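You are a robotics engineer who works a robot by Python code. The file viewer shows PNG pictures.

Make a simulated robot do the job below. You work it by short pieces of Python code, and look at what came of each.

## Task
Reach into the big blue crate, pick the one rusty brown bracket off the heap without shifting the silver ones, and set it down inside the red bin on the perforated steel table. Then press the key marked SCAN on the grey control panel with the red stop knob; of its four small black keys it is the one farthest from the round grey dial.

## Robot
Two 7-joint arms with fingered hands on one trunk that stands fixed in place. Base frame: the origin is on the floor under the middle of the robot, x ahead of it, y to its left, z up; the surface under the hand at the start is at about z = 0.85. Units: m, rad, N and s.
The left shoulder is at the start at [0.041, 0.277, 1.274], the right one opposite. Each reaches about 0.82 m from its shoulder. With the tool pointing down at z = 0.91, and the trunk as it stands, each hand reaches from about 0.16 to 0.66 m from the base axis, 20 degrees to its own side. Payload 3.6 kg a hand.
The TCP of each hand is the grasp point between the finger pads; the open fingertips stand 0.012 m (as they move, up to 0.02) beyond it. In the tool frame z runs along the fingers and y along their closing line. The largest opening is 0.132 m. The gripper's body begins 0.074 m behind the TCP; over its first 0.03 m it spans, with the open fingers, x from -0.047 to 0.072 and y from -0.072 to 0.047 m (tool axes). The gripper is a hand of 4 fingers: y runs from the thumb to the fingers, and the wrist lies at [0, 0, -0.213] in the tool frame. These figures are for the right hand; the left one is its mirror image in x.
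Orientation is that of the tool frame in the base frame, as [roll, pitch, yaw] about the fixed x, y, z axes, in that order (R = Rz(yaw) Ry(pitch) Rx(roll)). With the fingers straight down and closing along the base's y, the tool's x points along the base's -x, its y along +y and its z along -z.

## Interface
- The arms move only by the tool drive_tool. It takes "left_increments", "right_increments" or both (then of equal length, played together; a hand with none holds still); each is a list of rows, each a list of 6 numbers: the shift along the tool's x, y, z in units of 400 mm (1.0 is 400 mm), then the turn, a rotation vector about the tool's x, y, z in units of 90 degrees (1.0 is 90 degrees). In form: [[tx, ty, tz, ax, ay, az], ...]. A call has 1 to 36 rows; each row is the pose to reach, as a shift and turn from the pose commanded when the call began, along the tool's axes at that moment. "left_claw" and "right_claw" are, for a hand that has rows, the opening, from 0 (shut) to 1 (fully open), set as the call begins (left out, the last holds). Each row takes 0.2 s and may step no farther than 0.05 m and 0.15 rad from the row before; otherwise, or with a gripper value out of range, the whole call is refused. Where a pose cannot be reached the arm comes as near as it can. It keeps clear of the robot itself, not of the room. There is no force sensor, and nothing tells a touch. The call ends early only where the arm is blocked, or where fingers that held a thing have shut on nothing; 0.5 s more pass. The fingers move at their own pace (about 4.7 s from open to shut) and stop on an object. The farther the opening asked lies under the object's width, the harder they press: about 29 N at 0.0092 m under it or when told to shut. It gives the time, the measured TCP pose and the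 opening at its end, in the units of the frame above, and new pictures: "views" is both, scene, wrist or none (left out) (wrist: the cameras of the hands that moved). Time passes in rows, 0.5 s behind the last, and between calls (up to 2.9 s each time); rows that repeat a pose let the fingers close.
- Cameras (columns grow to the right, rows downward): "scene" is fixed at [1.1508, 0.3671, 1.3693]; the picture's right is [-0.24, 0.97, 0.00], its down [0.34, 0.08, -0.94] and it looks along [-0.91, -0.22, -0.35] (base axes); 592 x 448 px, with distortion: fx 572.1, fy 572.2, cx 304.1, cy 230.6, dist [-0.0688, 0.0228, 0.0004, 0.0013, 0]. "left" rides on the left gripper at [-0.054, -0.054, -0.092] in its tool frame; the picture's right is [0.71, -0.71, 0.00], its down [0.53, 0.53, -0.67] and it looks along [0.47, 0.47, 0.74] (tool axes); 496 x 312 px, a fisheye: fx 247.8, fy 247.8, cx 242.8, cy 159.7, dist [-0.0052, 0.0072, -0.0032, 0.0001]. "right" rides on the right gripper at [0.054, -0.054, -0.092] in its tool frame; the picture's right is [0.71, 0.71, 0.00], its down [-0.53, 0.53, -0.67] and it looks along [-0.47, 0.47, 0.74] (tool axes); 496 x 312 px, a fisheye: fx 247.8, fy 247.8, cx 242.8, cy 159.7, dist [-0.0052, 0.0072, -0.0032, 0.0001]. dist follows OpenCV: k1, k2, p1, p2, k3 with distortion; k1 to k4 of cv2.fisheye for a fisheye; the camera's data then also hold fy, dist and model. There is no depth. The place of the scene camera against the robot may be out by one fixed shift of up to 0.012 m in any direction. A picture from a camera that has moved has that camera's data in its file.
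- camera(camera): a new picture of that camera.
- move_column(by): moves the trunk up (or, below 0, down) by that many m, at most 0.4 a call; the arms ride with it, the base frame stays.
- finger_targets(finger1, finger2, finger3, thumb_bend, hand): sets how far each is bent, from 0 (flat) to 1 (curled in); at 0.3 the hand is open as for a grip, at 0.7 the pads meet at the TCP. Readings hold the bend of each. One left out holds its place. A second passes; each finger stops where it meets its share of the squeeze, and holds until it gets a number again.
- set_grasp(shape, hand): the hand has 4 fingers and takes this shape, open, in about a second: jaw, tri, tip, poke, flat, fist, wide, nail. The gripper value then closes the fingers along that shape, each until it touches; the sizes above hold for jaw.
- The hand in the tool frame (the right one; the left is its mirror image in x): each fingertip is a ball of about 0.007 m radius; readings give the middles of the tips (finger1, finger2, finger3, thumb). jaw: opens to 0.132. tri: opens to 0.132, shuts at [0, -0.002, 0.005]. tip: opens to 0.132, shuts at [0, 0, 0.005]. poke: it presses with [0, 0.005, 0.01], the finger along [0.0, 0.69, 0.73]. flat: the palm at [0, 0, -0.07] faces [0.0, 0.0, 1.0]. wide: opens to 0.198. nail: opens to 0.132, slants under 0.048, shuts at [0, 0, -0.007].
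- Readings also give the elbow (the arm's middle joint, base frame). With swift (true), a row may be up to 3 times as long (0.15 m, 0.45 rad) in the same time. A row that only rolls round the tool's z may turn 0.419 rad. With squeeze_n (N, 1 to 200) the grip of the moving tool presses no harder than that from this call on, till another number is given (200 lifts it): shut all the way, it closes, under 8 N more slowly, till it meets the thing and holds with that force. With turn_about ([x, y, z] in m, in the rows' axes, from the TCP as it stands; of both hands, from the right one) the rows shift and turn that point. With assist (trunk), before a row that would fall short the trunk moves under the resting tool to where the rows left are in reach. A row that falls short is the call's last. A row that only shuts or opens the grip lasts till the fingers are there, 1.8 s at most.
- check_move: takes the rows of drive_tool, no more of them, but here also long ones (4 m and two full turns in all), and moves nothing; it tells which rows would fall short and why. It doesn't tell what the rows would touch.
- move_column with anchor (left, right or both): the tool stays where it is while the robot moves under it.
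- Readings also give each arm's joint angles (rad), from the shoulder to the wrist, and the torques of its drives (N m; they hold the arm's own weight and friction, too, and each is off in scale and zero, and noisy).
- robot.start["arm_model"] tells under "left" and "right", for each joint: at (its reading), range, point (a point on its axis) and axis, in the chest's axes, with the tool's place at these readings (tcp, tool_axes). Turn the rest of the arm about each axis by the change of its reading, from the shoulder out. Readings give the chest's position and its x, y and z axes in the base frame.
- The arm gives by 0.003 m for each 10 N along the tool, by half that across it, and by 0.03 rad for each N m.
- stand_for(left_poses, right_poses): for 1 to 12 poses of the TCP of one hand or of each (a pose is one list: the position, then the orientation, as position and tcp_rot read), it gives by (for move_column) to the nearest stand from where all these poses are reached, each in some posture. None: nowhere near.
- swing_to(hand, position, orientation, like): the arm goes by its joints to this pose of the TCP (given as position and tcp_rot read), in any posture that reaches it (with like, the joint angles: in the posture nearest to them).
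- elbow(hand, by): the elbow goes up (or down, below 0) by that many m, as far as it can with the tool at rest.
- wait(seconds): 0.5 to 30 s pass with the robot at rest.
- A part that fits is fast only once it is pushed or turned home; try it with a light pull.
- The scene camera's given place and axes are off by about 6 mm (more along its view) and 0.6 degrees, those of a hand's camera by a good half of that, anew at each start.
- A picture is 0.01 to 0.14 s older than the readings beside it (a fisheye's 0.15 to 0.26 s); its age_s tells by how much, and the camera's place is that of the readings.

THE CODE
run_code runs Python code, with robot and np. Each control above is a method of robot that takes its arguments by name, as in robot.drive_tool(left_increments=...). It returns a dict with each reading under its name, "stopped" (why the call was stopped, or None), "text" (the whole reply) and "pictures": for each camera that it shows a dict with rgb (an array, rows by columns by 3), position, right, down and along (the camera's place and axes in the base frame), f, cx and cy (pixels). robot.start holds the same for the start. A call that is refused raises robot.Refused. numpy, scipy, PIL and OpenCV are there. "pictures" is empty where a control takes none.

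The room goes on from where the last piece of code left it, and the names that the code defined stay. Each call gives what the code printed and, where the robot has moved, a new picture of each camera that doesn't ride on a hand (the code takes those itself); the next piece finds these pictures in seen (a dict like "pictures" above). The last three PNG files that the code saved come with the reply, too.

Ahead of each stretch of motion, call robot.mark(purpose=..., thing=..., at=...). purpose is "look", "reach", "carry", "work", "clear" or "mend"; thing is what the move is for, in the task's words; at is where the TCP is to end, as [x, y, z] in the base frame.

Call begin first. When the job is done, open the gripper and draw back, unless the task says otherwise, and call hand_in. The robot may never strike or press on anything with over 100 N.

Request:
begin()

```text
The code runs in /workdir/runs/start0.
time: 0.0
left_position: [0.4524, 0.3904, 1.1787]
left_tcp_rot: [-3.141, 0.001, -3.14]
left_width: 0.1318
left_shape: jaw
left_bend: [0.3, 0.3, 0.3, 0.3]
left_fingertips: [[-0.0724, 0.0001, 0.0045], [-0.0006, 0.0725, 0.0054], [0.0728, 0.0011, 0.005], [-0.0001, -0.0726, 0.0049]]
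left_joint angles: [1.466, 1.412, -1.168, 1.695, -1.33, 1.707, -0.939]
left_joint torques: [11.51, 4.12, 6.21, -0.8, 0.12, -0.16, 0.03]
left_elbow: [0.2037, 0.5332, 1.3456]
right_position: [0.4589, -0.0573, 1.2192]
right_tcp_rot: [3.141, -0.002, 3.141]
right_width: 0.1319
right_shape: jaw
right_bend: [0.3, 0.3, 0.3, 0.3]
right_fingertips: [[0.0729, -0.0004, 0.0046], [0.0, 0.0714, 0.0041], [-0.0721, -0.0006, 0.0051], [0.0001, -0.073, 0.0048]]
right_joint angles: [1.871, 0.618, -1.307, 1.41, -1.218, 1.677, 2.777]
right_joint torques: [13.83, 3.44, 7.14, -1.8, 0.21, 0.03, 0.24]
right_elbow: [0.3301, -0.3144, 1.3956]
trunk travel left (down, up): [-0.533, 0.143]
chest position: [0.0029, 0.0009, 1.2557]
chest axes: [[1.0, -0.0001, -0.0066], [0.0001, 1.0, 0.0], [0.0066, 0.0, 1.0]]
at 0 s; pictures: scene
```

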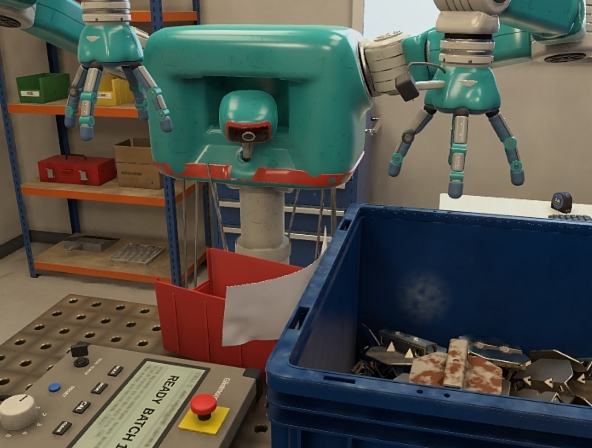

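```python
from PIL import Image
import cv2
print(robot.start.keys())
def save(p,name,s=2):
    im=Image.fromarray(p['rgb']); im=im.resize((im.width*s,im.height*s),Image.LANCZOS); im.save(name)
P0={}
for c in ['scene','left','right']:
    r=robot.camera(camera=c)
    p=r['pictures'][c]; P0[c]=p
    print(c,{k:v for k,v in p.items() if k!='rgb'})
    save(p,c+'.png',2 if c=='scene' else 3)
print(robot.start['arm_model'])
```

```text
dict_keys(['stopped', 'text', 'time', 'left_position', 'left_tcp_rot', 'left_width', 'left_shape', 'left_bend', 'left_fingertips', 'left_joint angles', 'left_joint torques', 'left_elbow', 'right_position', 'right_tcp_rot', 'right_width', 'right_shape', 'right_bend', 'right_fingertips', 'right_joint angles', 'right_joint torques', 'right_elbow', 'trunk travel left (down, up)', 'chest position', 'chest axes', 'pictures', 'arm_model'])
scene {'position': array([1.1508, 0.3671, 1.3693]), 'right': array([-0.2372,  0.9715,  0.    ]), 'down': array([ 0.3445,  0.0841, -0.935 ]), 'along': array([-0.9083, -0.2218, -0.3546]), 'f': 572.1, 'cx': 304.1, 'cy': 230.6, 'fy': 572.2, 'dist': array([-0.0688,  0.0228,  0.0004,  0.0013,  0.    ]), 'model': 'radial', 'age_s': 0.027}
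left {'position': array([0.506 , 0.3366, 1.2722]), 'right': array([-0.7063, -0.7079,  0.0018]), 'down': array([-0.5248,  0.5253,  0.6698]), 'along': array([-0.4751,  0.4721, -0.7426]), 'f': 247.8, 'cx': 242.8, 'cy': 159.7, 'fy': 247.8, 'dist': array([-0.0052,  0.0072, -0.0032,  0.0001]), 'model': 'fisheye', 'age_s': 0.183}
right {'position': array([ 0.4057, -0.1104,  1.3107]), 'right': array([-7.062e-01,  7.080e-01,  6.000e-04]), 'down': array([0.5268, 0.5249, 0.6685]), 'along': array([ 0.4729,  0.4725, -0.7438]), 'f': 247.8, 'cx': 242.8, 'cy': 159.7, 'fy': 247.8, 'dist': array([-0.0052,  0.0072, -0.0032,  0.0001]), 'model': 'fisheye', 'age_s': 0.179}
{'left': {'at': [1.46573, 1.41162, -1.1671, 1.69506, -1.32924, 1.7078, -0.93934], 'range': [[-1.15192, 2.96706], [-0.40143, 2.56563], [-2.56563, 2.56563], [0.03491, 2.51327], [-2.86234, 2.86234], [-2.00713, 2.00713], [-3.00197, 3.00197]], 'point': [[0.0188, 0.2145, 0.0015], [0.0388, 0.2772, 0.0187], [0.0801, 0.3587, 0.0394], [0.2014, 0.5347, 0.0927], [0.2909, 0.5044, 0.1128], [0.4475, 0.3901, 0.1406], [0.4479, 0.3901, 0.0856]], 'axis': [[0.0003, -0.9553, -0.2956], [0.1039, -0.2939, 0.9502], [-0.4406, -0.8701, -0.221], [0.2547, 0.1149, -0.9602], [-0.7996, 0.5835, -0.1423], [0.589, 0.8081, 0.0039], [-0.0069, 0.0003, 1.0]], 'slides': [False, False, False, False, False, False, False], 'tcp': [0.449, 0.3901, -0.0723], 'tool_axes': [[-1.0, -0.0015, -0.0069], [-0.0015, 1.0, -0.0003], [0.0069, -0.0003, -1.0]]}, 'right': {'at': [1.87064, 0.6175, -1.30778, 1.41023, -1.21894, 1.67726, 2.77752], 'range': [[-1.15192, 2.96706], [-0.40143, 2.56563], [-2.56563, 2.56563], [0.03491, 2.51327], [-2.86234, 2.86234], [-2.00713, 2.00713], [-3.00197, 3.00197]], 'point': [[0.0188, -0.2146, 0.0015], [0.038, -0.275, 0.0264], [0.1229, -0.2951, 0.0602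], [0.3272, -0.3137, 0.1406], [0.385, -0.2388, 0.1608], [0.4542, -0.0568, 0.182], [0.4545, -0.0568, 0.127]], 'axis': [[-0.0003, -0.9554, 0.2955], [0.2963, -0.2823, -0.9124], [0.9073, -0.2153, 0.3612], [-0.3637, 0.0296, 0.9311], [0.3535, 0.9291, 0.1086], [-0.9344, 0.3562, -0.0061], [0.0065, 0.0, -1.0]], 'slides': [False, False, False, False, False, False, False], 'tcp': [0.4556, -0.0568, -0.0309], 'tool_axes': [[-1.0, 0.0001, -0.0065], [0.0001, 1.0, 0.0], [0.0065, 0.0, -1.0]]}}
at 0 s; pictures: scene.png, left.png, right.png
```

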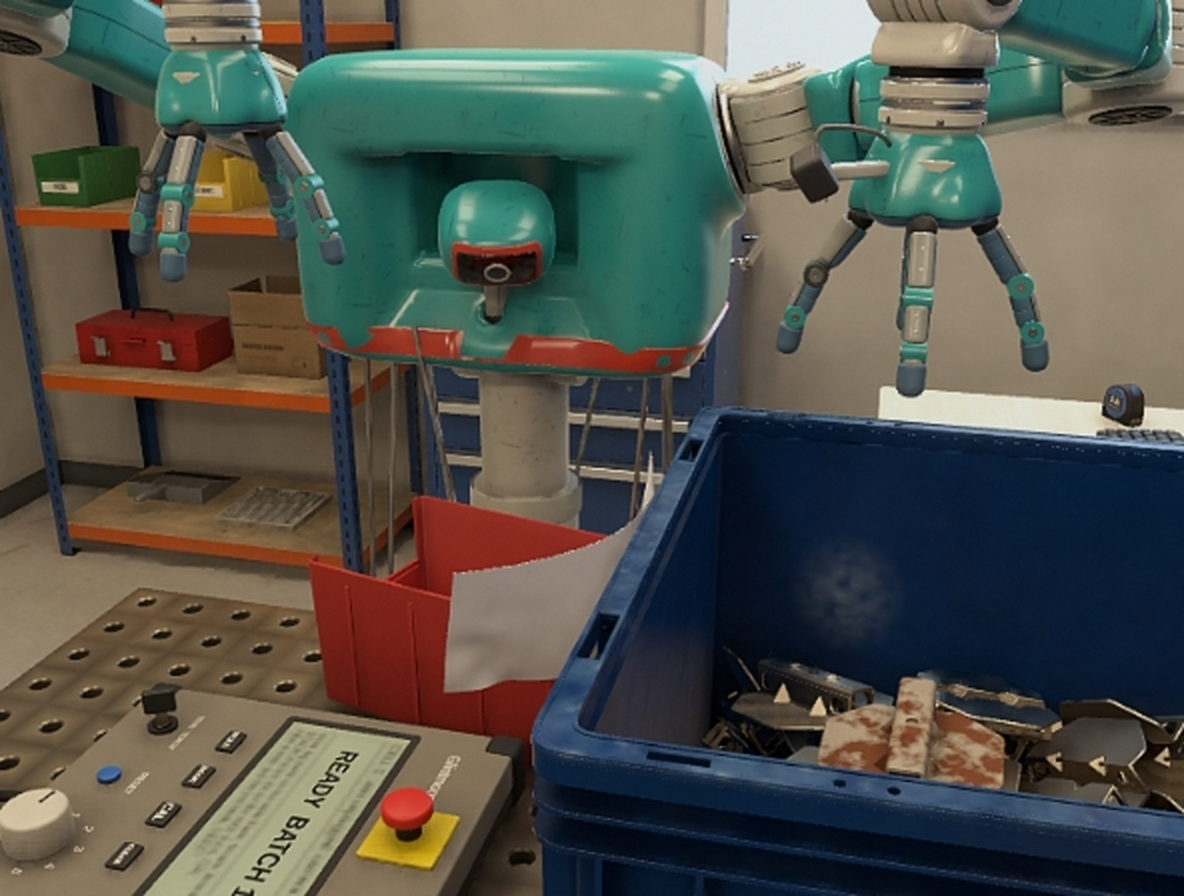

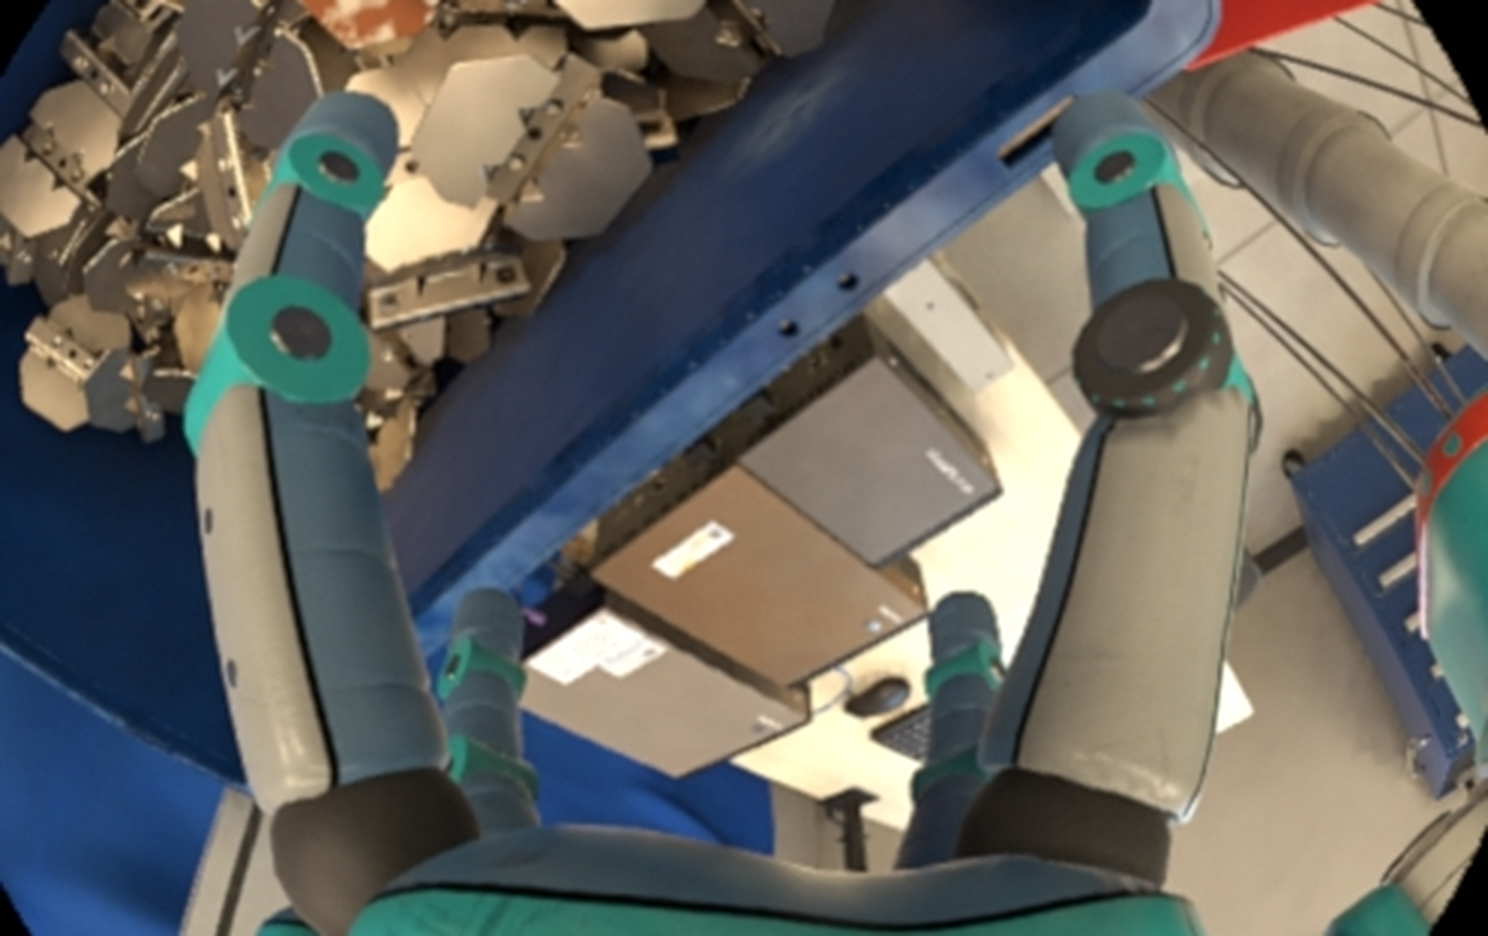

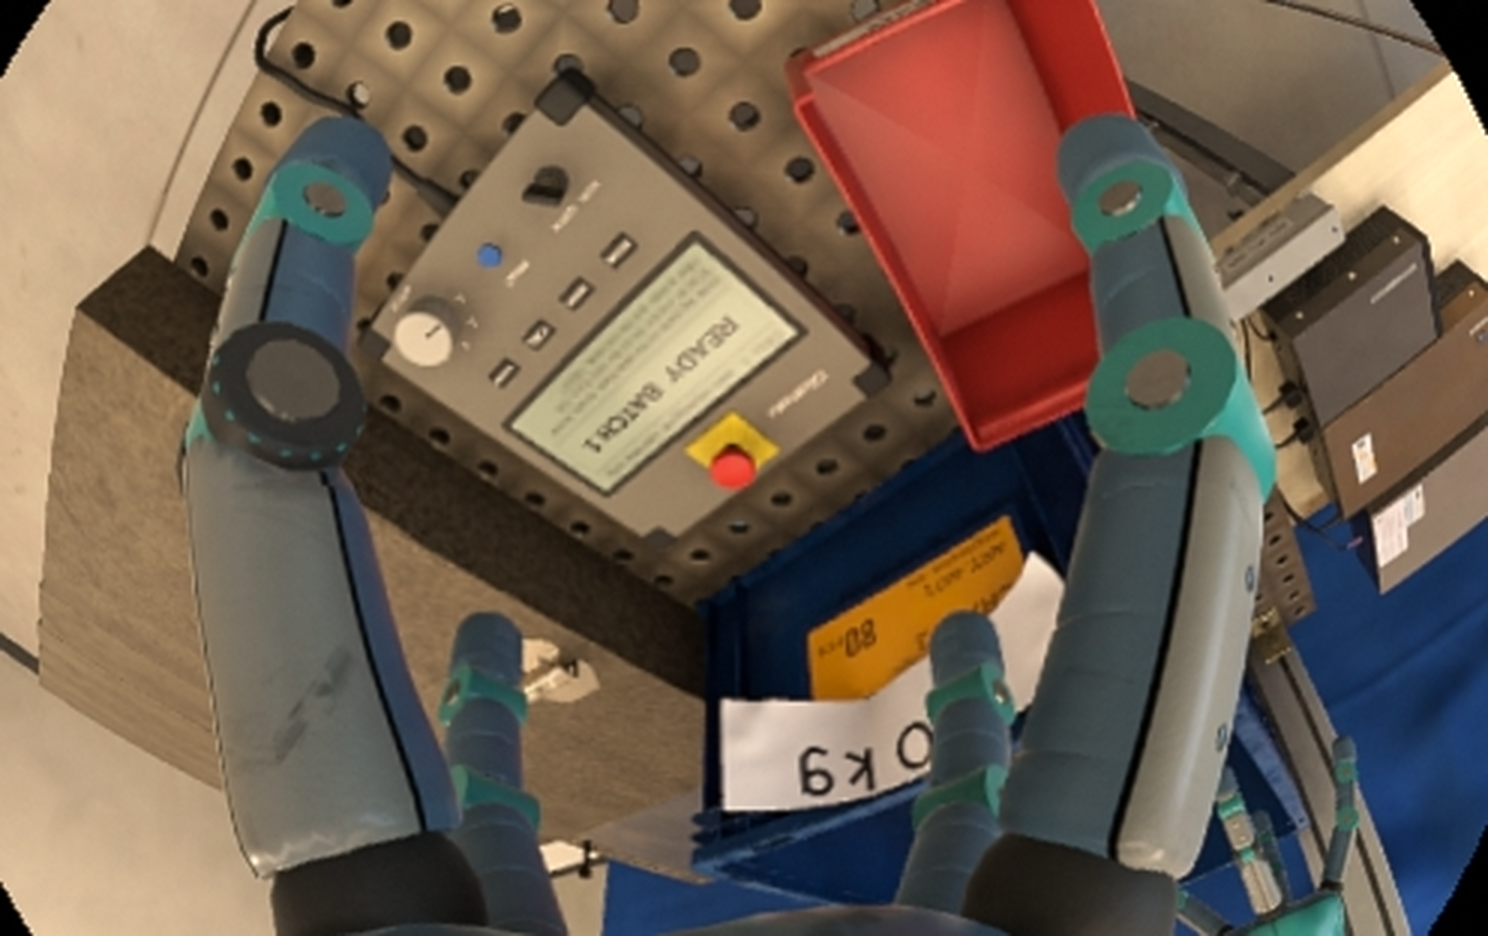

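```python
from scipy.spatial.transform import Rotation as Rot
def K(p): return np.array([[p['f'],0,p['cx']],[0,p.get('fy',p['f']),p['cy']],[0,0,1.]])
def Rc(p): 
    M=np.stack([p['right'],p['down'],p['along']],1)
    U,_,V=np.linalg.svd(M); return U@V
def ray(p,u,v):
    pt=np.array([[[u,v]]],float)
    if p['model']=='fisheye':
        x=(u-p['cx'])/p['f']; y=(v-p['cy'])/p['fy']; td=np.hypot(x,y); k=p['dist']; t=td
        for _ in range(20): t=td/(1+k[0]*t**2+k[1]*t**4+k[2]*t**6+k[3]*t**8)
        d=np.array([np.sin(t)*x/max(td,1e-9),np.sin(t)*y/max(td,1e-9),np.cos(t)])
    else:
        n=cv2.undistortPoints(pt,K(p),np.array(p['dist']))[0,0]; d=np.array([n[0],n[1],1.]); d/=np.linalg.norm(d)
    return np.array(p['position']),Rc(p)@d
def proj(p,X):
    X=np.atleast_2d(X); c=(X-p['position'])@Rc(p)
    if p['model']=='fisheye':
        r=np.hypot(c[:,0],c[:,1]); t=np.arctan2(r,c[:,2]); k=p['dist']; td=t*(1+k[0]*t**2+k[1]*t**4+k[2]*t**6+k[3]*t**8)
        return np.stack([p['cx']+p['f']*td*c[:,0]/r,p['cy']+p['fy']*td*c[:,1]/r],1)
    return cv2.projectPoints(c,np.zeros(3),np.zeros(3),K(p),np.array(p['dist']))[0][:,0]
def onz(p,u,v,z):
    o,d=ray(p,u,v); return o+d*(z-o[2])/d[2]
def tri(*obs):
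    A=np.zeros((3,3));b=np.zeros(3);rs=[]
    for p,u,v in obs:
        o,d=ray(p,u,v);M=np.eye(3)-np.outer(d,d);A+=M;b+=M@o;rs.append((o,M))
    X=np.linalg.solve(A,b)
    return X.round(4),[round(float(np.linalg.norm(M@(X-o))),4) for o,M in rs]
from PIL import ImageDraw
def crop(p,box,name,s=8,grid=10,pts=None):
    x0,y0,x1,y1=box
    im=Image.fromarray(p['rgb']).crop(box).resize(((x1-x0)*s,(y1-y0)*s),Image.BICUBIC)
    d=ImageDraw.Draw(im)
    if grid:
        for x in range((x0//grid+1)*grid,x1,grid):
            X=(x-x0+.5)*s; d.line([X,0,X,8],fill=(0,255,0)); d.text((X+2,8),str(x),fill=(0,255,0))
        for y in range((y0//grid+1)*grid,y1,grid):
            Y=(y-y0+.5)*s; d.line([0,Y,8,Y],fill=(0,255,0)); d.text((10,Y-5),str(y),fill=(0,255,0))
    if pts is not None:
        for u,v in pts:
            X=(u-x0+.5)*s;Y=(v-y0+.5)*s; d.ellipse([X-3,Y-3,X+3,Y+3],outline=(0,255,255))
    im.save(name)
crop(P0['scene'],(390,315,530,410),'a.png',10)
crop(P0['scene'],(0,325,270,448),'b.png',5)
crop(P0['right'],(110,15,310,190),'c.png',6)
```

```text
at 0 s; pictures: a.png, b.png, c.png
```

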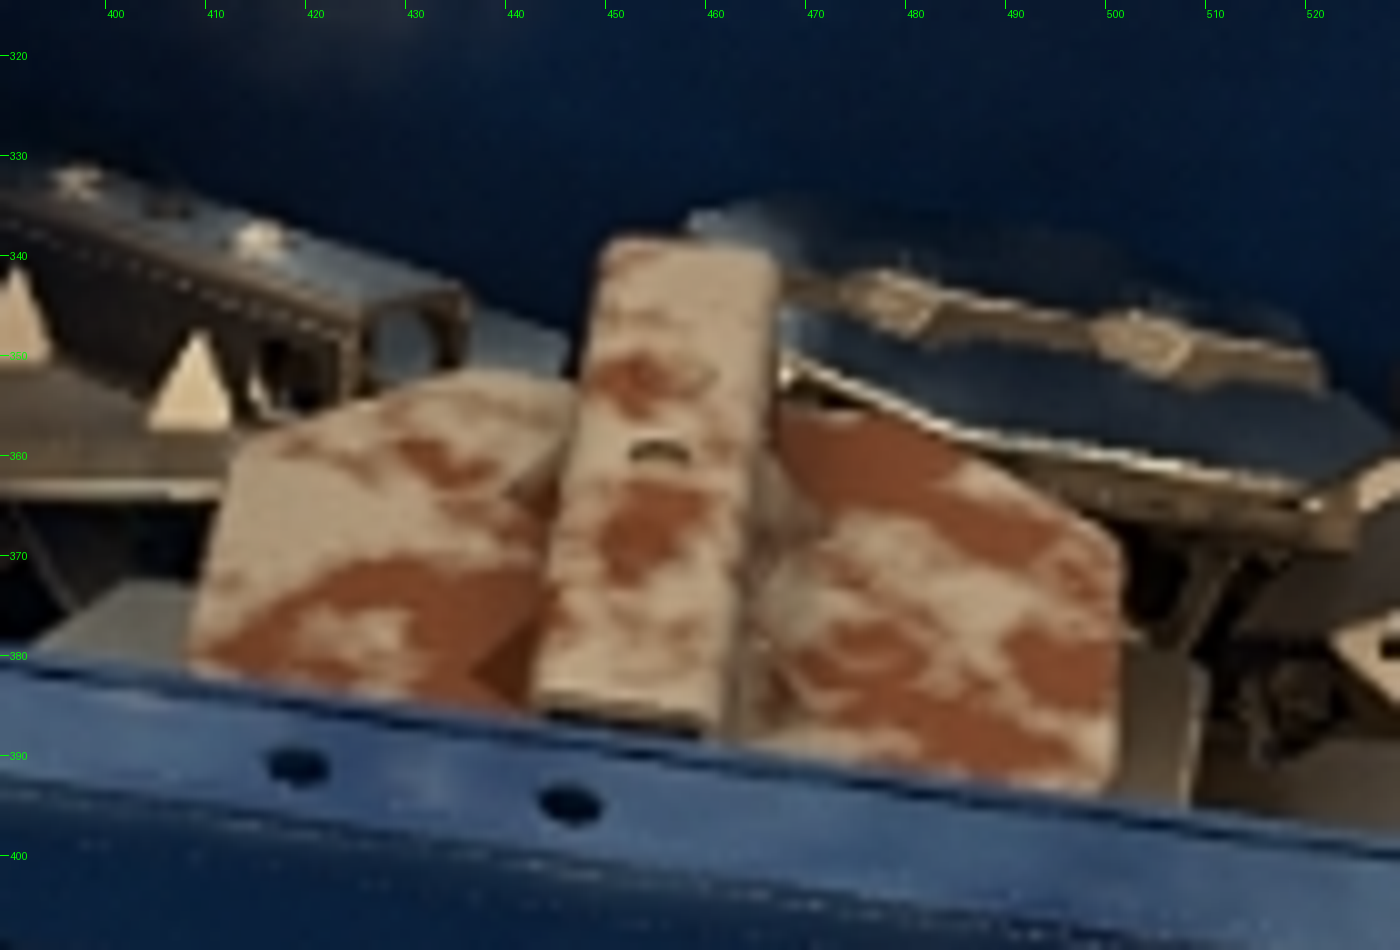

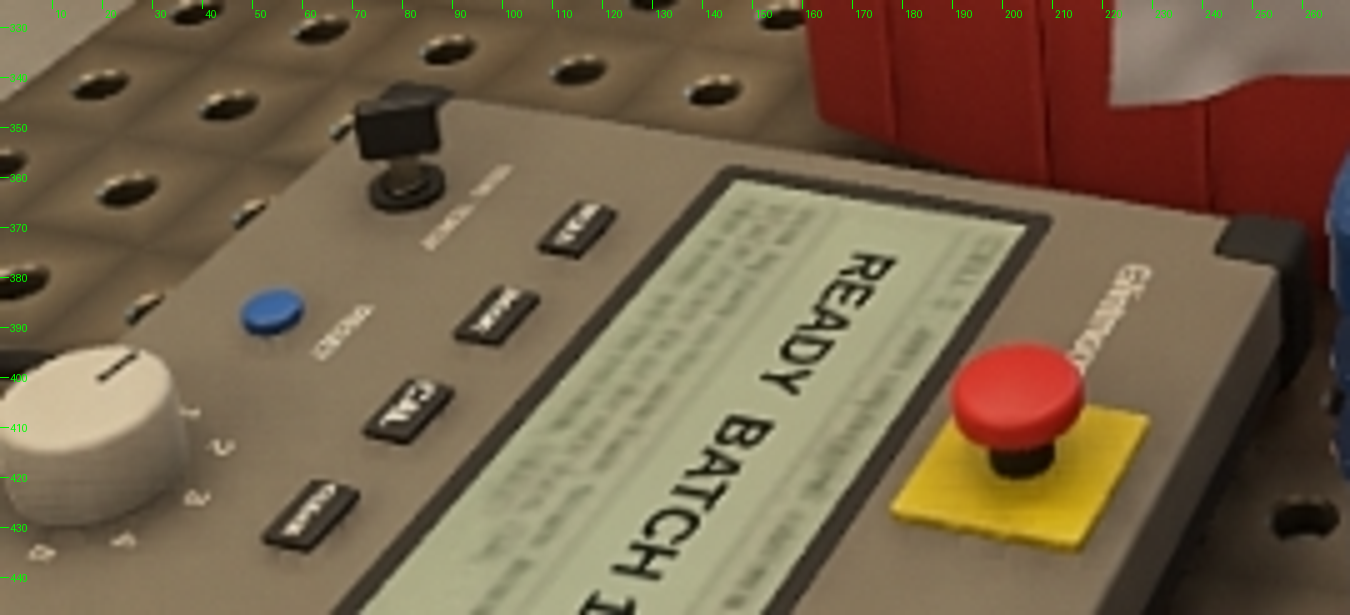

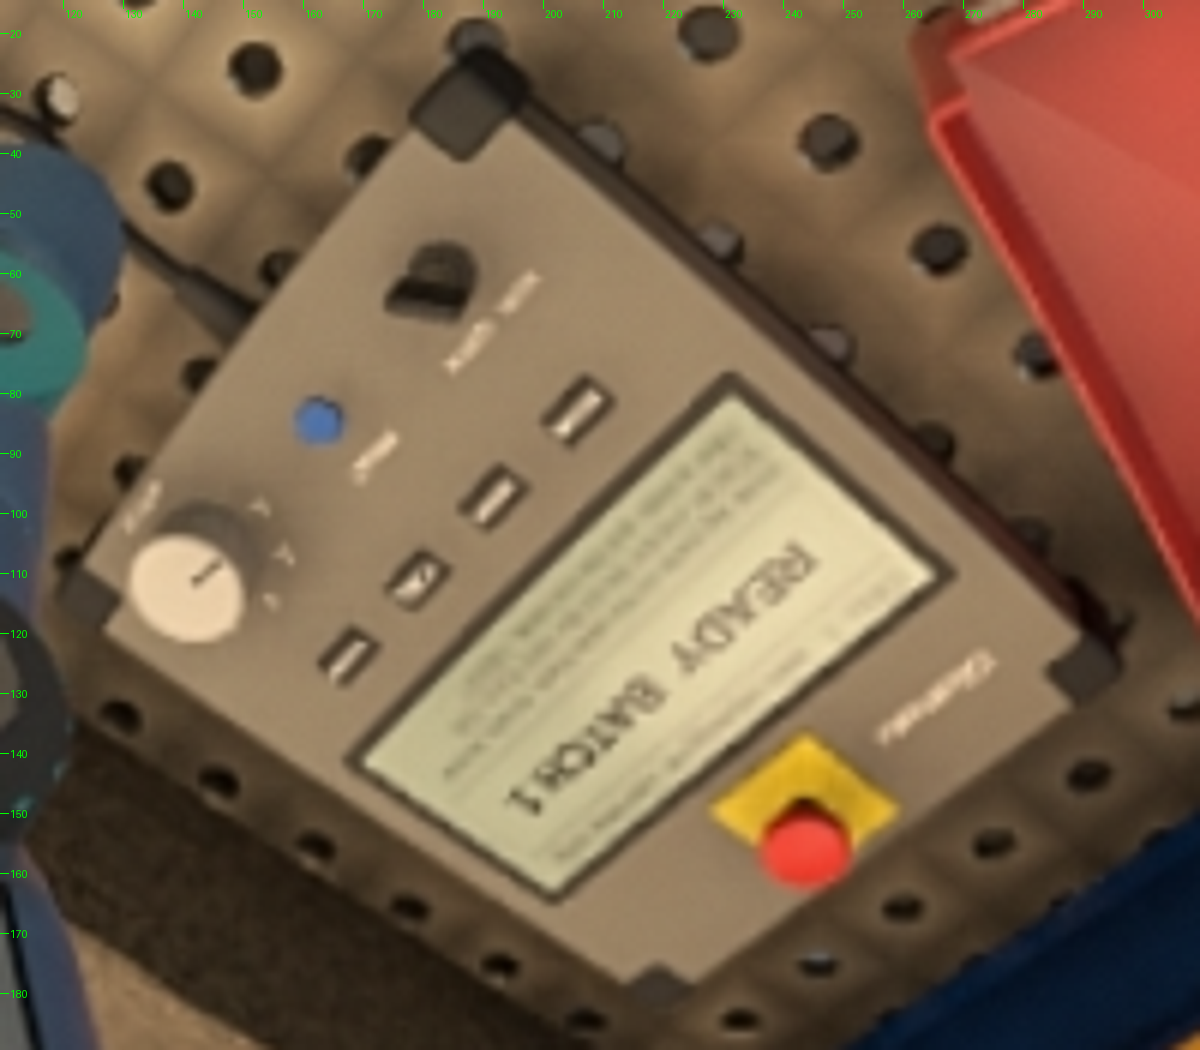

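```python
S,L,Rr=P0['scene'],P0['left'],P0['right']
def cp(box,s,X,Y): return (box[0]+X/s-.5, box[1]+Y/s-.5)
b=lambda X,Y:(S,*cp((0,325),5,X,Y)); c=lambda X,Y:(Rr,*cp((110,15),6,X,Y))
feats={'scan':((577,226),(577,412)),'mode':((497,313),(492,498)),'cal':((408,408),(418,580)),'clear':((311,513),(348,657)),
'blue':((272,309),(319,422)),'lcd1':((735,179),(731,392)),'lcd2':((1027,226),(936,574)),'y1':((1149,415),(806,735)),'y2':((1081,547),(899,808)),'y3':((891,511),(711,811)),'stop':((1017,385),(806,850)),'dial':((85,398),(187,588))}
for k,(s_,r_) in feats.items(): print(k,tri(b(*s_),c(*r_)))
print(tri(b(1149,415),c(899,808)))
crop(S,(140,190,380,400),'a.png',5)
crop(Rr,(250,0,400,170),'b.png',6)
crop(L,(0,0,260,170),'c.png',5)
```

```text
scan (array([ 0.5765, -0.0347,  0.9195]), [0.0037, 0.0037])
mode (array([ 0.6161, -0.0349,  0.9186]), [0.0036, 0.0036])
cal (array([ 0.6557, -0.0346,  0.918 ]), [0.0042, 0.0042])
clear (array([ 0.6959, -0.0344,  0.9176]), [0.0041, 0.0041])
blue (array([ 0.6315, -0.0908,  0.9196]), [0.0046, 0.0046])
lcd1 (array([ 0.5419, -0.0062,  0.9174]), [0.0032, 0.0032])
lcd2 (array([0.5413, 0.0809, 0.9165]), [0.0024, 0.0024])
y1 (array([0.6107, 0.1213, 0.9054]), [0.0177, 0.0177])
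y2 (array([0.6281, 0.1423, 0.8975]), [0.0145, 0.0145])
y3 (array([0.659 , 0.096 , 0.9172]), [0.0025, 0.0025])
stop (array([0.6344, 0.1185, 0.9395]), [0.0018, 0.0018])
dial (array([ 0.696 , -0.0926,  0.9383]), [0.0048, 0.0048])
(array([0.6115, 0.1416, 0.9177]), [0.0013, 0.0013])
at 0 s; pictures: a.png, b.png, c.png
```

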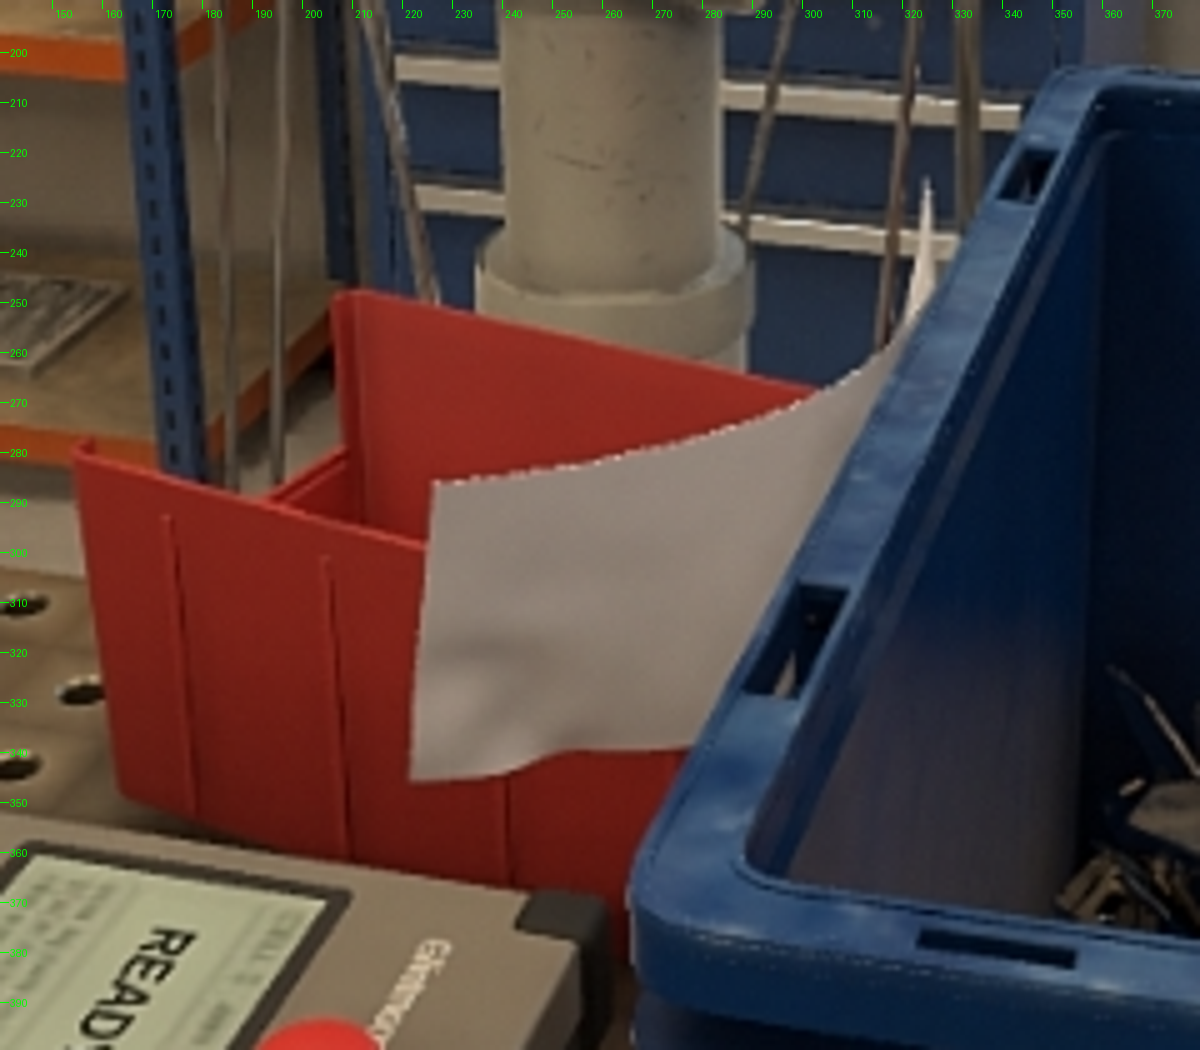

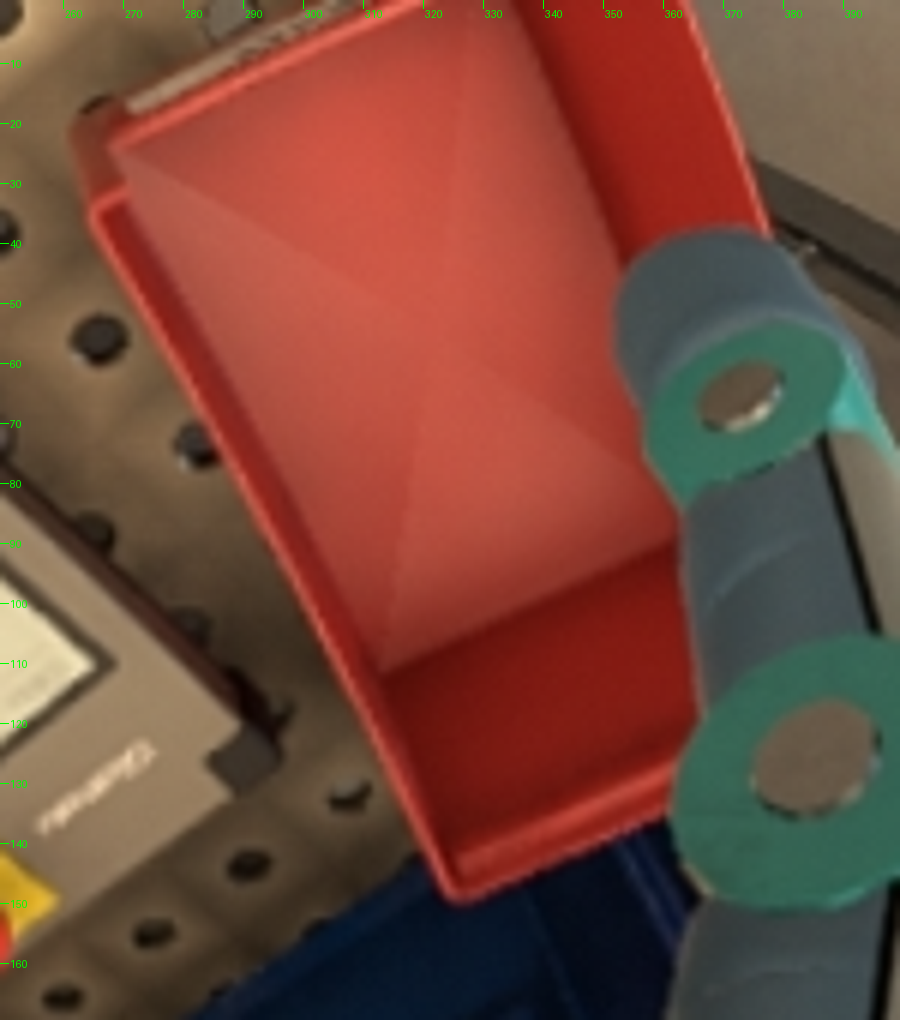

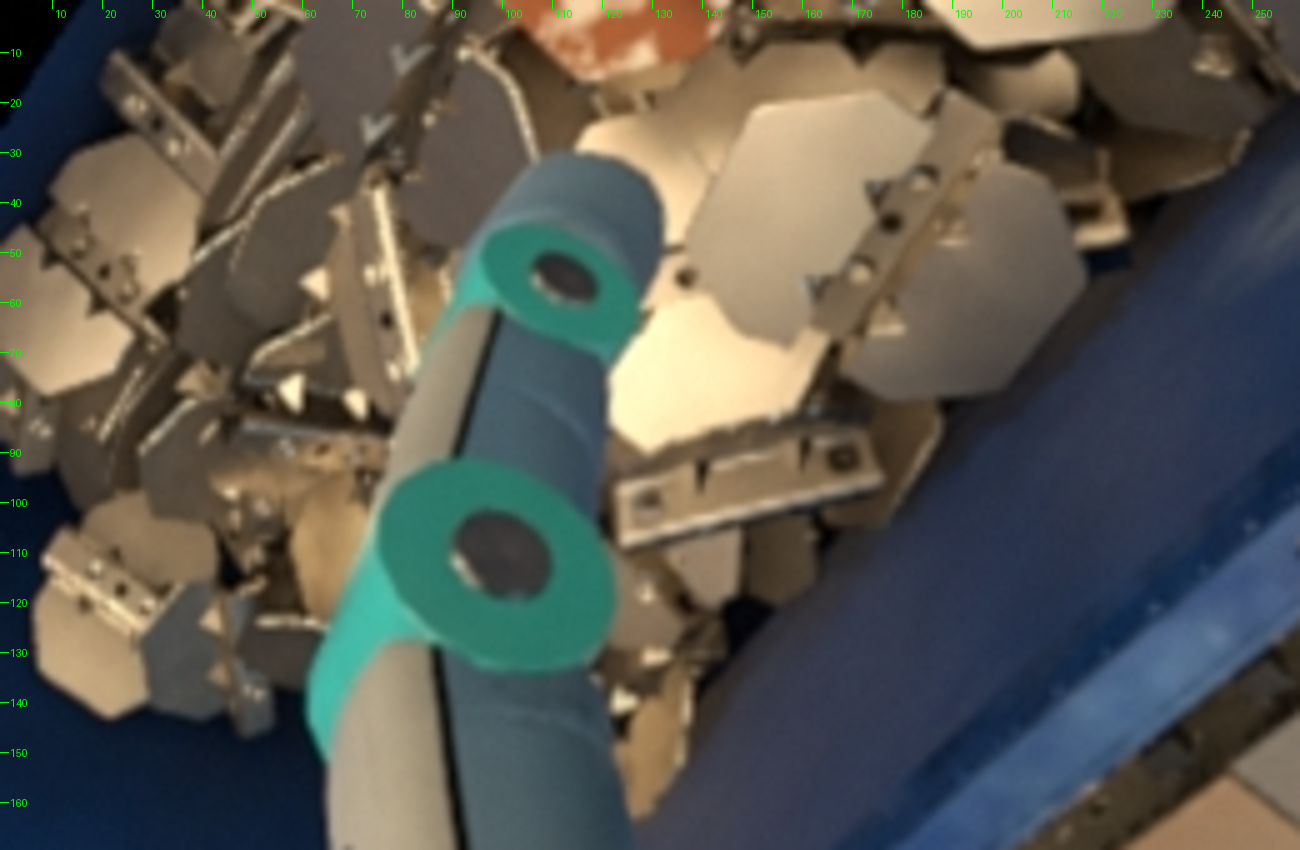

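```python
a=lambda X,Y:(S,*cp((140,190),5,X,Y)); b=lambda X,Y:(Rr,*cp((250,0),6,X,Y)); c=lambda X,Y:(L,*cp((0,0),5,X,Y))
print('bin corner',tri(a(76,452),b(93,212)))
for s_ in [(501.3,368.5),(500.5,392),(475,355.5)]:
  for l_ in [(585,80),(695,58),(520,15),(718,25)]:
    print(s_,l_,tri((S,*s_),c(*l_)))
crop(S,(330,185,592,260),'a.png',5)
crop(L,(230,0,496,140),'b.png',5)
crop(L,(80,0,170,40),'c.png',14)
```

```text
bin corner (array([ 0.439 , -0.04  ,  0.9904]), [0.0023, 0.0023])
(501.3, 368.5) (585, 80) (array([0.5849, 0.4528, 1.0061]), [0.0003, 0.0003])
(501.3, 368.5) (695, 58) (array([0.5688, 0.4473, 0.9926]), [0.0082, 0.0082])
(501.3, 368.5) (520, 15) (array([0.6037, 0.4476, 1.0171]), [0.0023, 0.0023])
(501.3, 368.5) (718, 25) (array([0.5694, 0.4427, 0.9918]), [0.0128, 0.0128])
(500.5, 392) (585, 80) (array([0.592 , 0.4586, 0.9822]), [0.0046, 0.0046])
(500.5, 392) (695, 58) (array([0.5746, 0.4529, 0.9663]), [0.0045, 0.0045])
(500.5, 392) (520, 15) (array([0.6121, 0.4528, 0.9949]), [0.0017, 0.0017])
(500.5, 392) (718, 25) (array([0.5752, 0.448 , 0.9652]), [0.0096, 0.0096])
(475, 355.5) (585, 80) (array([0.5807, 0.4339, 1.0211]), [0.0117, 0.0117])
(475, 355.5) (695, 58) (array([0.5654, 0.4286, 1.008 ]), [0.0041, 0.0041])
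(475, 355.5) (520, 15) (array([0.5984, 0.4298, 1.0306]), [0.0089, 0.0089])
(475, 355.5) (718, 25) (array([0.5658, 0.4246, 1.0066]), [0.0002, 0.0002])
at 0 s; pictures: a.png, b.png, c.png
```

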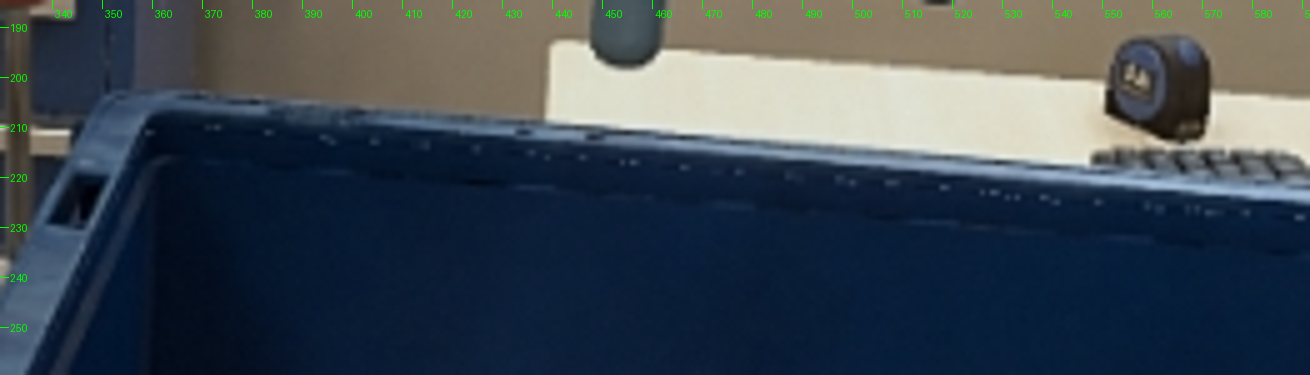

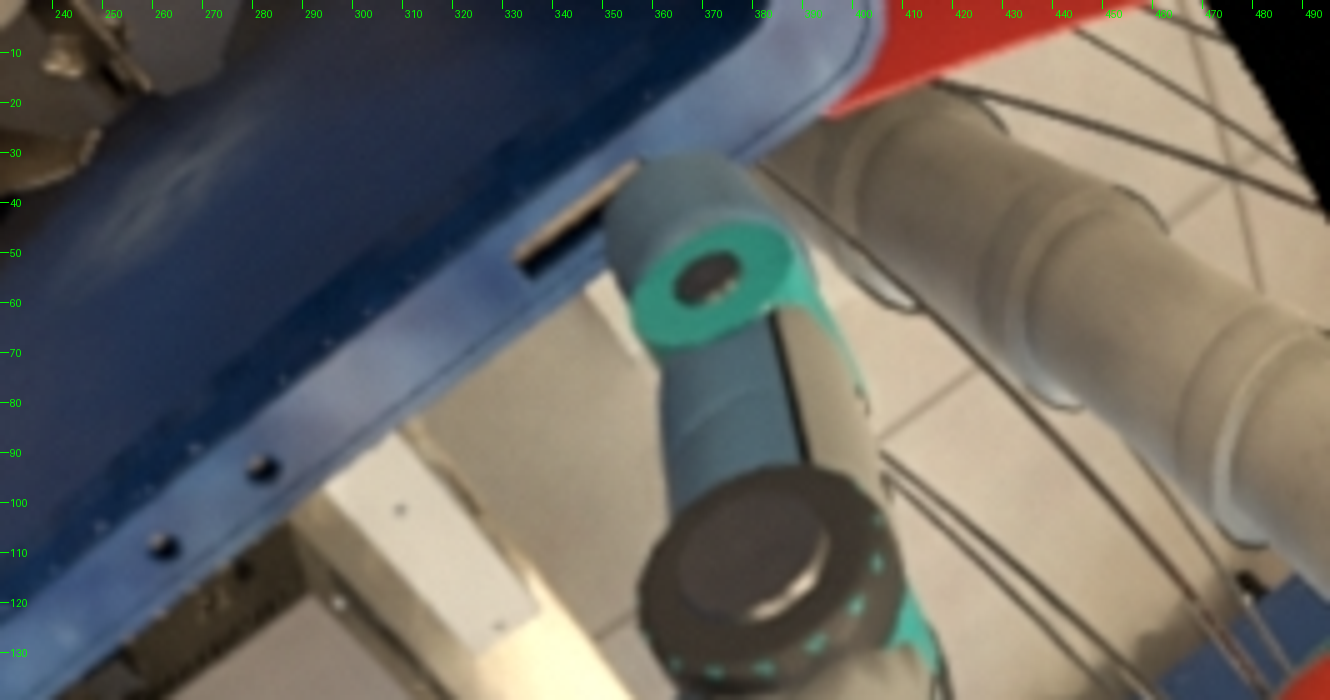

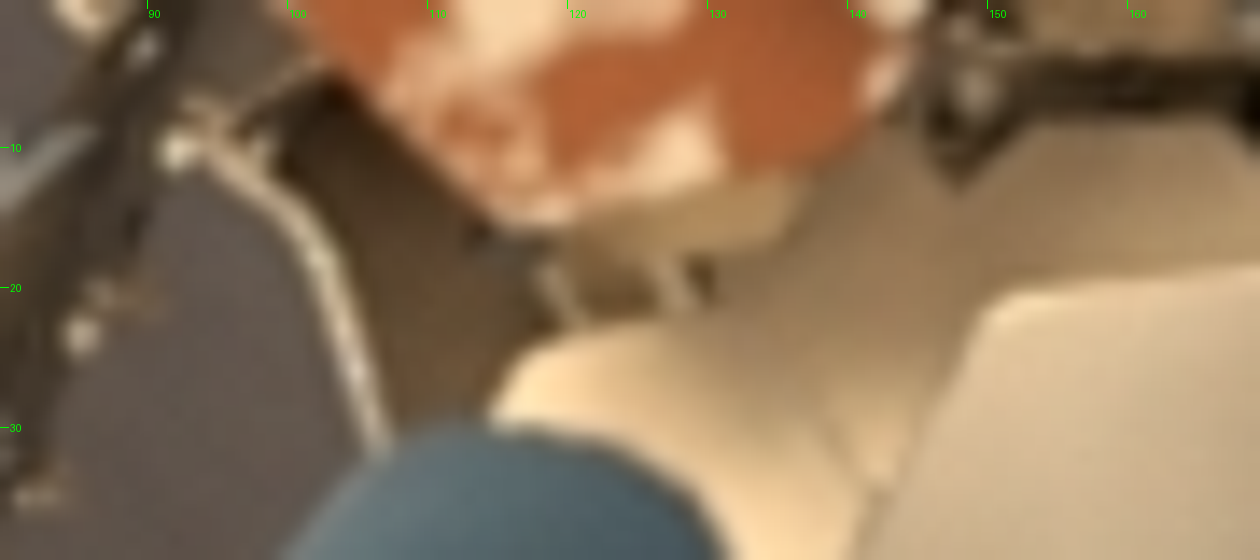

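```python
print('holes',tri((S,434.3,210.8),(L,281.8,93.3)),tri((S,448.5,211.9),(L,262.3,108.8)))
print('table holes',tri((S,142,342.7),(Rr,266,56)),tri((S,142,342.7),(Rr,247.7,38.3)),tri((S,115.2,338.6),(Rr,227.5,20)),tri((S,115.2,338.6),(Rr,247.7,38.3)))
for z in [1.12,1.13]:
    print(z,[onz(S,*q,z).round(3) for q in [(351,203),(358,208),(266,368),(289,364),(591,400),(591,224),(419.3,391),(446.5,395)]])
print('crate corner',tri((S,267,368),(Rr,232,288)))
print('paper',tri((S,226,286),(Rr,241.3,269.6)),tri((S,221.7,345.5),(Rr,240,233)), tri((S,324.8,225),(Rr,344,184)))
for z in [0.985,0.99]:
    print('bin',z,[onz(*q,z).round(3) for q in [b(93,212),b(455,902),b(665,820),b(690,0),b(770,230),a(76,452),a(425,545),a(338,292),a(815,388),(L,395.5,22.5),(L,460,0)]])
print('floor',[onz(*q,0.853).round(3) for q in [b(380,675),b(675,540),b(515,0),b(625,260),b(120,165)]])
```

```text
holes (array([0.4405, 0.3663, 1.1349]), [0.0015, 0.0015]) (array([0.4405, 0.3834, 1.1348]), [0.0008, 0.0008])
table holes (array([ 0.4843, -0.0175,  0.9192]), [0.0276, 0.0276]) (array([ 0.4767, -0.0423,  0.9033]), [0.0103, 0.0103]) (array([ 0.4773, -0.0876,  0.9031]), [0.0106, 0.0106]) (array([ 0.4855, -0.0599,  0.9185]), [0.0288, 0.0288])
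1.12 [array([0.39 , 0.249, 1.12 ]), array([0.41 , 0.262, 1.12 ]), array([0.803, 0.253, 1.12 ]), array([0.794, 0.268, 1.12 ]), array([0.789, 0.485, 1.12 ]), array([0.401, 0.564, 1.12 ]), array([0.805, 0.367, 1.12 ]), array([0.805, 0.386, 1.12 ])]
1.13 [array([0.421, 0.254, 1.13 ]), array([0.439, 0.266, 1.13 ]), array([0.817, 0.257, 1.13 ]), array([0.808, 0.272, 1.13 ]), array([0.803, 0.48 , 1.13 ]), array([0.431, 0.556, 1.13 ]), array([0.818, 0.367, 1.13 ]), array([0.819, 0.385, 1.13 ])]
crate corner (array([0.8119, 0.2582, 1.1281]), [0.0021, 0.0021])
paper (array([0.7063, 0.1849, 1.1348]), [0.0007, 0.0007]) (array([0.6986, 0.1736, 1.0644]), [0.0007, 0.0007]) (array([0.4731, 0.2073, 1.0903]), [0.0303, 0.0303])
bin 0.985 [array([ 0.438, -0.037,  0.985]), array([0.493, 0.184, 0.985]), array([0.427, 0.204, 0.985]), array([0.301, 0.01 , 0.985]), array([0.315, 0.068, 0.985]), array([ 0.431, -0.047,  0.985]), array([0.463, 0.081, 0.985]), array([ 0.29 , -0.019,  0.985]), array([0.329, 0.164, 0.985]), array([0.351, 0.223, 0.985]), array([0.32 , 0.104, 0.985])]
bin 0.99 [array([ 0.438, -0.038,  0.99 ]), array([0.492, 0.179, 0.99 ]), array([0.427, 0.199, 0.99 ]), array([0.302, 0.008, 0.99 ]), array([0.316, 0.065, 0.99 ]), array([ 0.44 , -0.042,  0.99 ]), array([0.472, 0.084, 0.99 ]), array([ 0.301, -0.014,  0.99 ]), array([0.34 , 0.166, 0.99 ]), array([0.353, 0.225, 0.99 ]), array([0.324, 0.108, 0.99 ])]
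floor [array([0.489, 0.19 , 0.853]), array([0.37 , 0.219, 0.853]), array([0.307, 0.025, 0.853]), array([0.328, 0.117, 0.853]), array([ 0.435, -0.013,  0.853])]
at 0 s; pictures: none, as the robot has not moved
```

```python
print(onz(S,458,339,1.035),onz(S,452,385,1.01),onz(S,455.3,360,1.023))
def Rof(rpy): return Rot.from_euler('xyz',rpy)
cmd={h:[np.array(robot.start[h+'_position']),Rot.from_euler('xyz',robot.start[h+'_tcp_rot'])] for h in ['left','right']}
DOWN=Rot.from_matrix(np.diag([-1.,1,-1]))
def yawed(deg): return Rot.from_euler('z',deg,degrees=True)*DOWN
def to_rows(h,poses):
    p0,R0=cmd[h]
    return [list(map(float,np.r_[R0.inv().apply(p-p0)/0.4,(R0.inv()*R).as_rotvec()/(np.pi/2)])) for p,R in poses]
def ease(n):
    t=np.arange(1,n+1)/n; return 0.35*t+0.65*(0.5-0.5*np.cos(np.pi*t))
def line(h,p,R,n=None,step=0.03,astep=0.1):
    p0,R0=cmd[h]; p=np.array(p,float); rv=(R*R0.inv()).as_rotvec()
    if n is None: n=max(2,int(np.ceil(max(np.linalg.norm(p-p0)/step,np.linalg.norm(rv)/astep))))
    return [(p0+s*(p-p0),Rot.from_rotvec(s*rv)*R0) for s in ease(n)]
def show(r,h):
    print('stopped',r['stopped'],'t',r['time'])
    for k in ['position','tcp_rot','width','bend','fingertips','joint angles','joint torques','elbow']: print(' ',k,r[h+'_'+k])
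def drive(paths,**kw):
    args={h+'_increments':to_rows(h,ps) for h,ps in paths.items()}
    r=robot.drive_tool(**args,**kw)
    for h,ps in paths.items():
        if r['stopped'] is None: cmd[h]=[np.array(ps[-1][0]),ps[-1][1]]
        else: cmd[h]=[np.array(r[h+'_position']),Rof(r[h+'_tcp_rot'])]
        show(r,h)
    return r
def check(paths):
    print(robot.check_move(**{h+'_increments':to_rows(h,ps) for h,ps in paths.items()})['text'])
ps=line('left',[0.59,0.40,1.17],yawed(0))
check({'left':ps+[(np.array([0.60,0.40,1.02]),yawed(0))]})
check({'left':ps+[(np.array([0.60,0.40,1.02]),Rot.from_euler('y',8,degrees=True)*yawed(0))]})
check({'left':ps+[(np.array([0.60,0.40,1.02]),Rot.from_euler('y',15,degrees=True)*yawed(0))]})
crop(S,(380,20,540,210),'a.png',6)
```

```text
[0.58186493 0.40293523 1.035     ] [0.63374269 0.39906704 1.01      ] [0.60594212 0.40115987 1.023     ]
every row is in reach
left fingertips at the last pose, as now bent (base frame): [[0.671, 0.4, 1.016], [0.598, 0.473, 1.017], [0.525, 0.4, 1.017], [0.598, 0.327, 1.017]]
every row is in reach
left fingertips at the last pose, as now bent (base frame): [[0.67, 0.4, 1.006], [0.598, 0.473, 1.017], [0.525, 0.4, 1.027], [0.598, 0.327, 1.017]]
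left hand would fall short: row 6 (row 6: the arm is stretched; short by 0.048 m and 0.087 rad; no clear posture reaches the last pose from here; it does with the tool turned by [0.349, -0.367, -0.105] rad about the base axes; with assist the robot looks for a place from which the rows are in reach)
left fingertips at the last pose, as now bent (base frame): [[0.668, 0.4, 0.998], [0.597, 0.473, 1.017], [0.527, 0.4, 1.036], [0.597, 0.327, 1.017]]
at 0 s; pictures: scene, a.png
```

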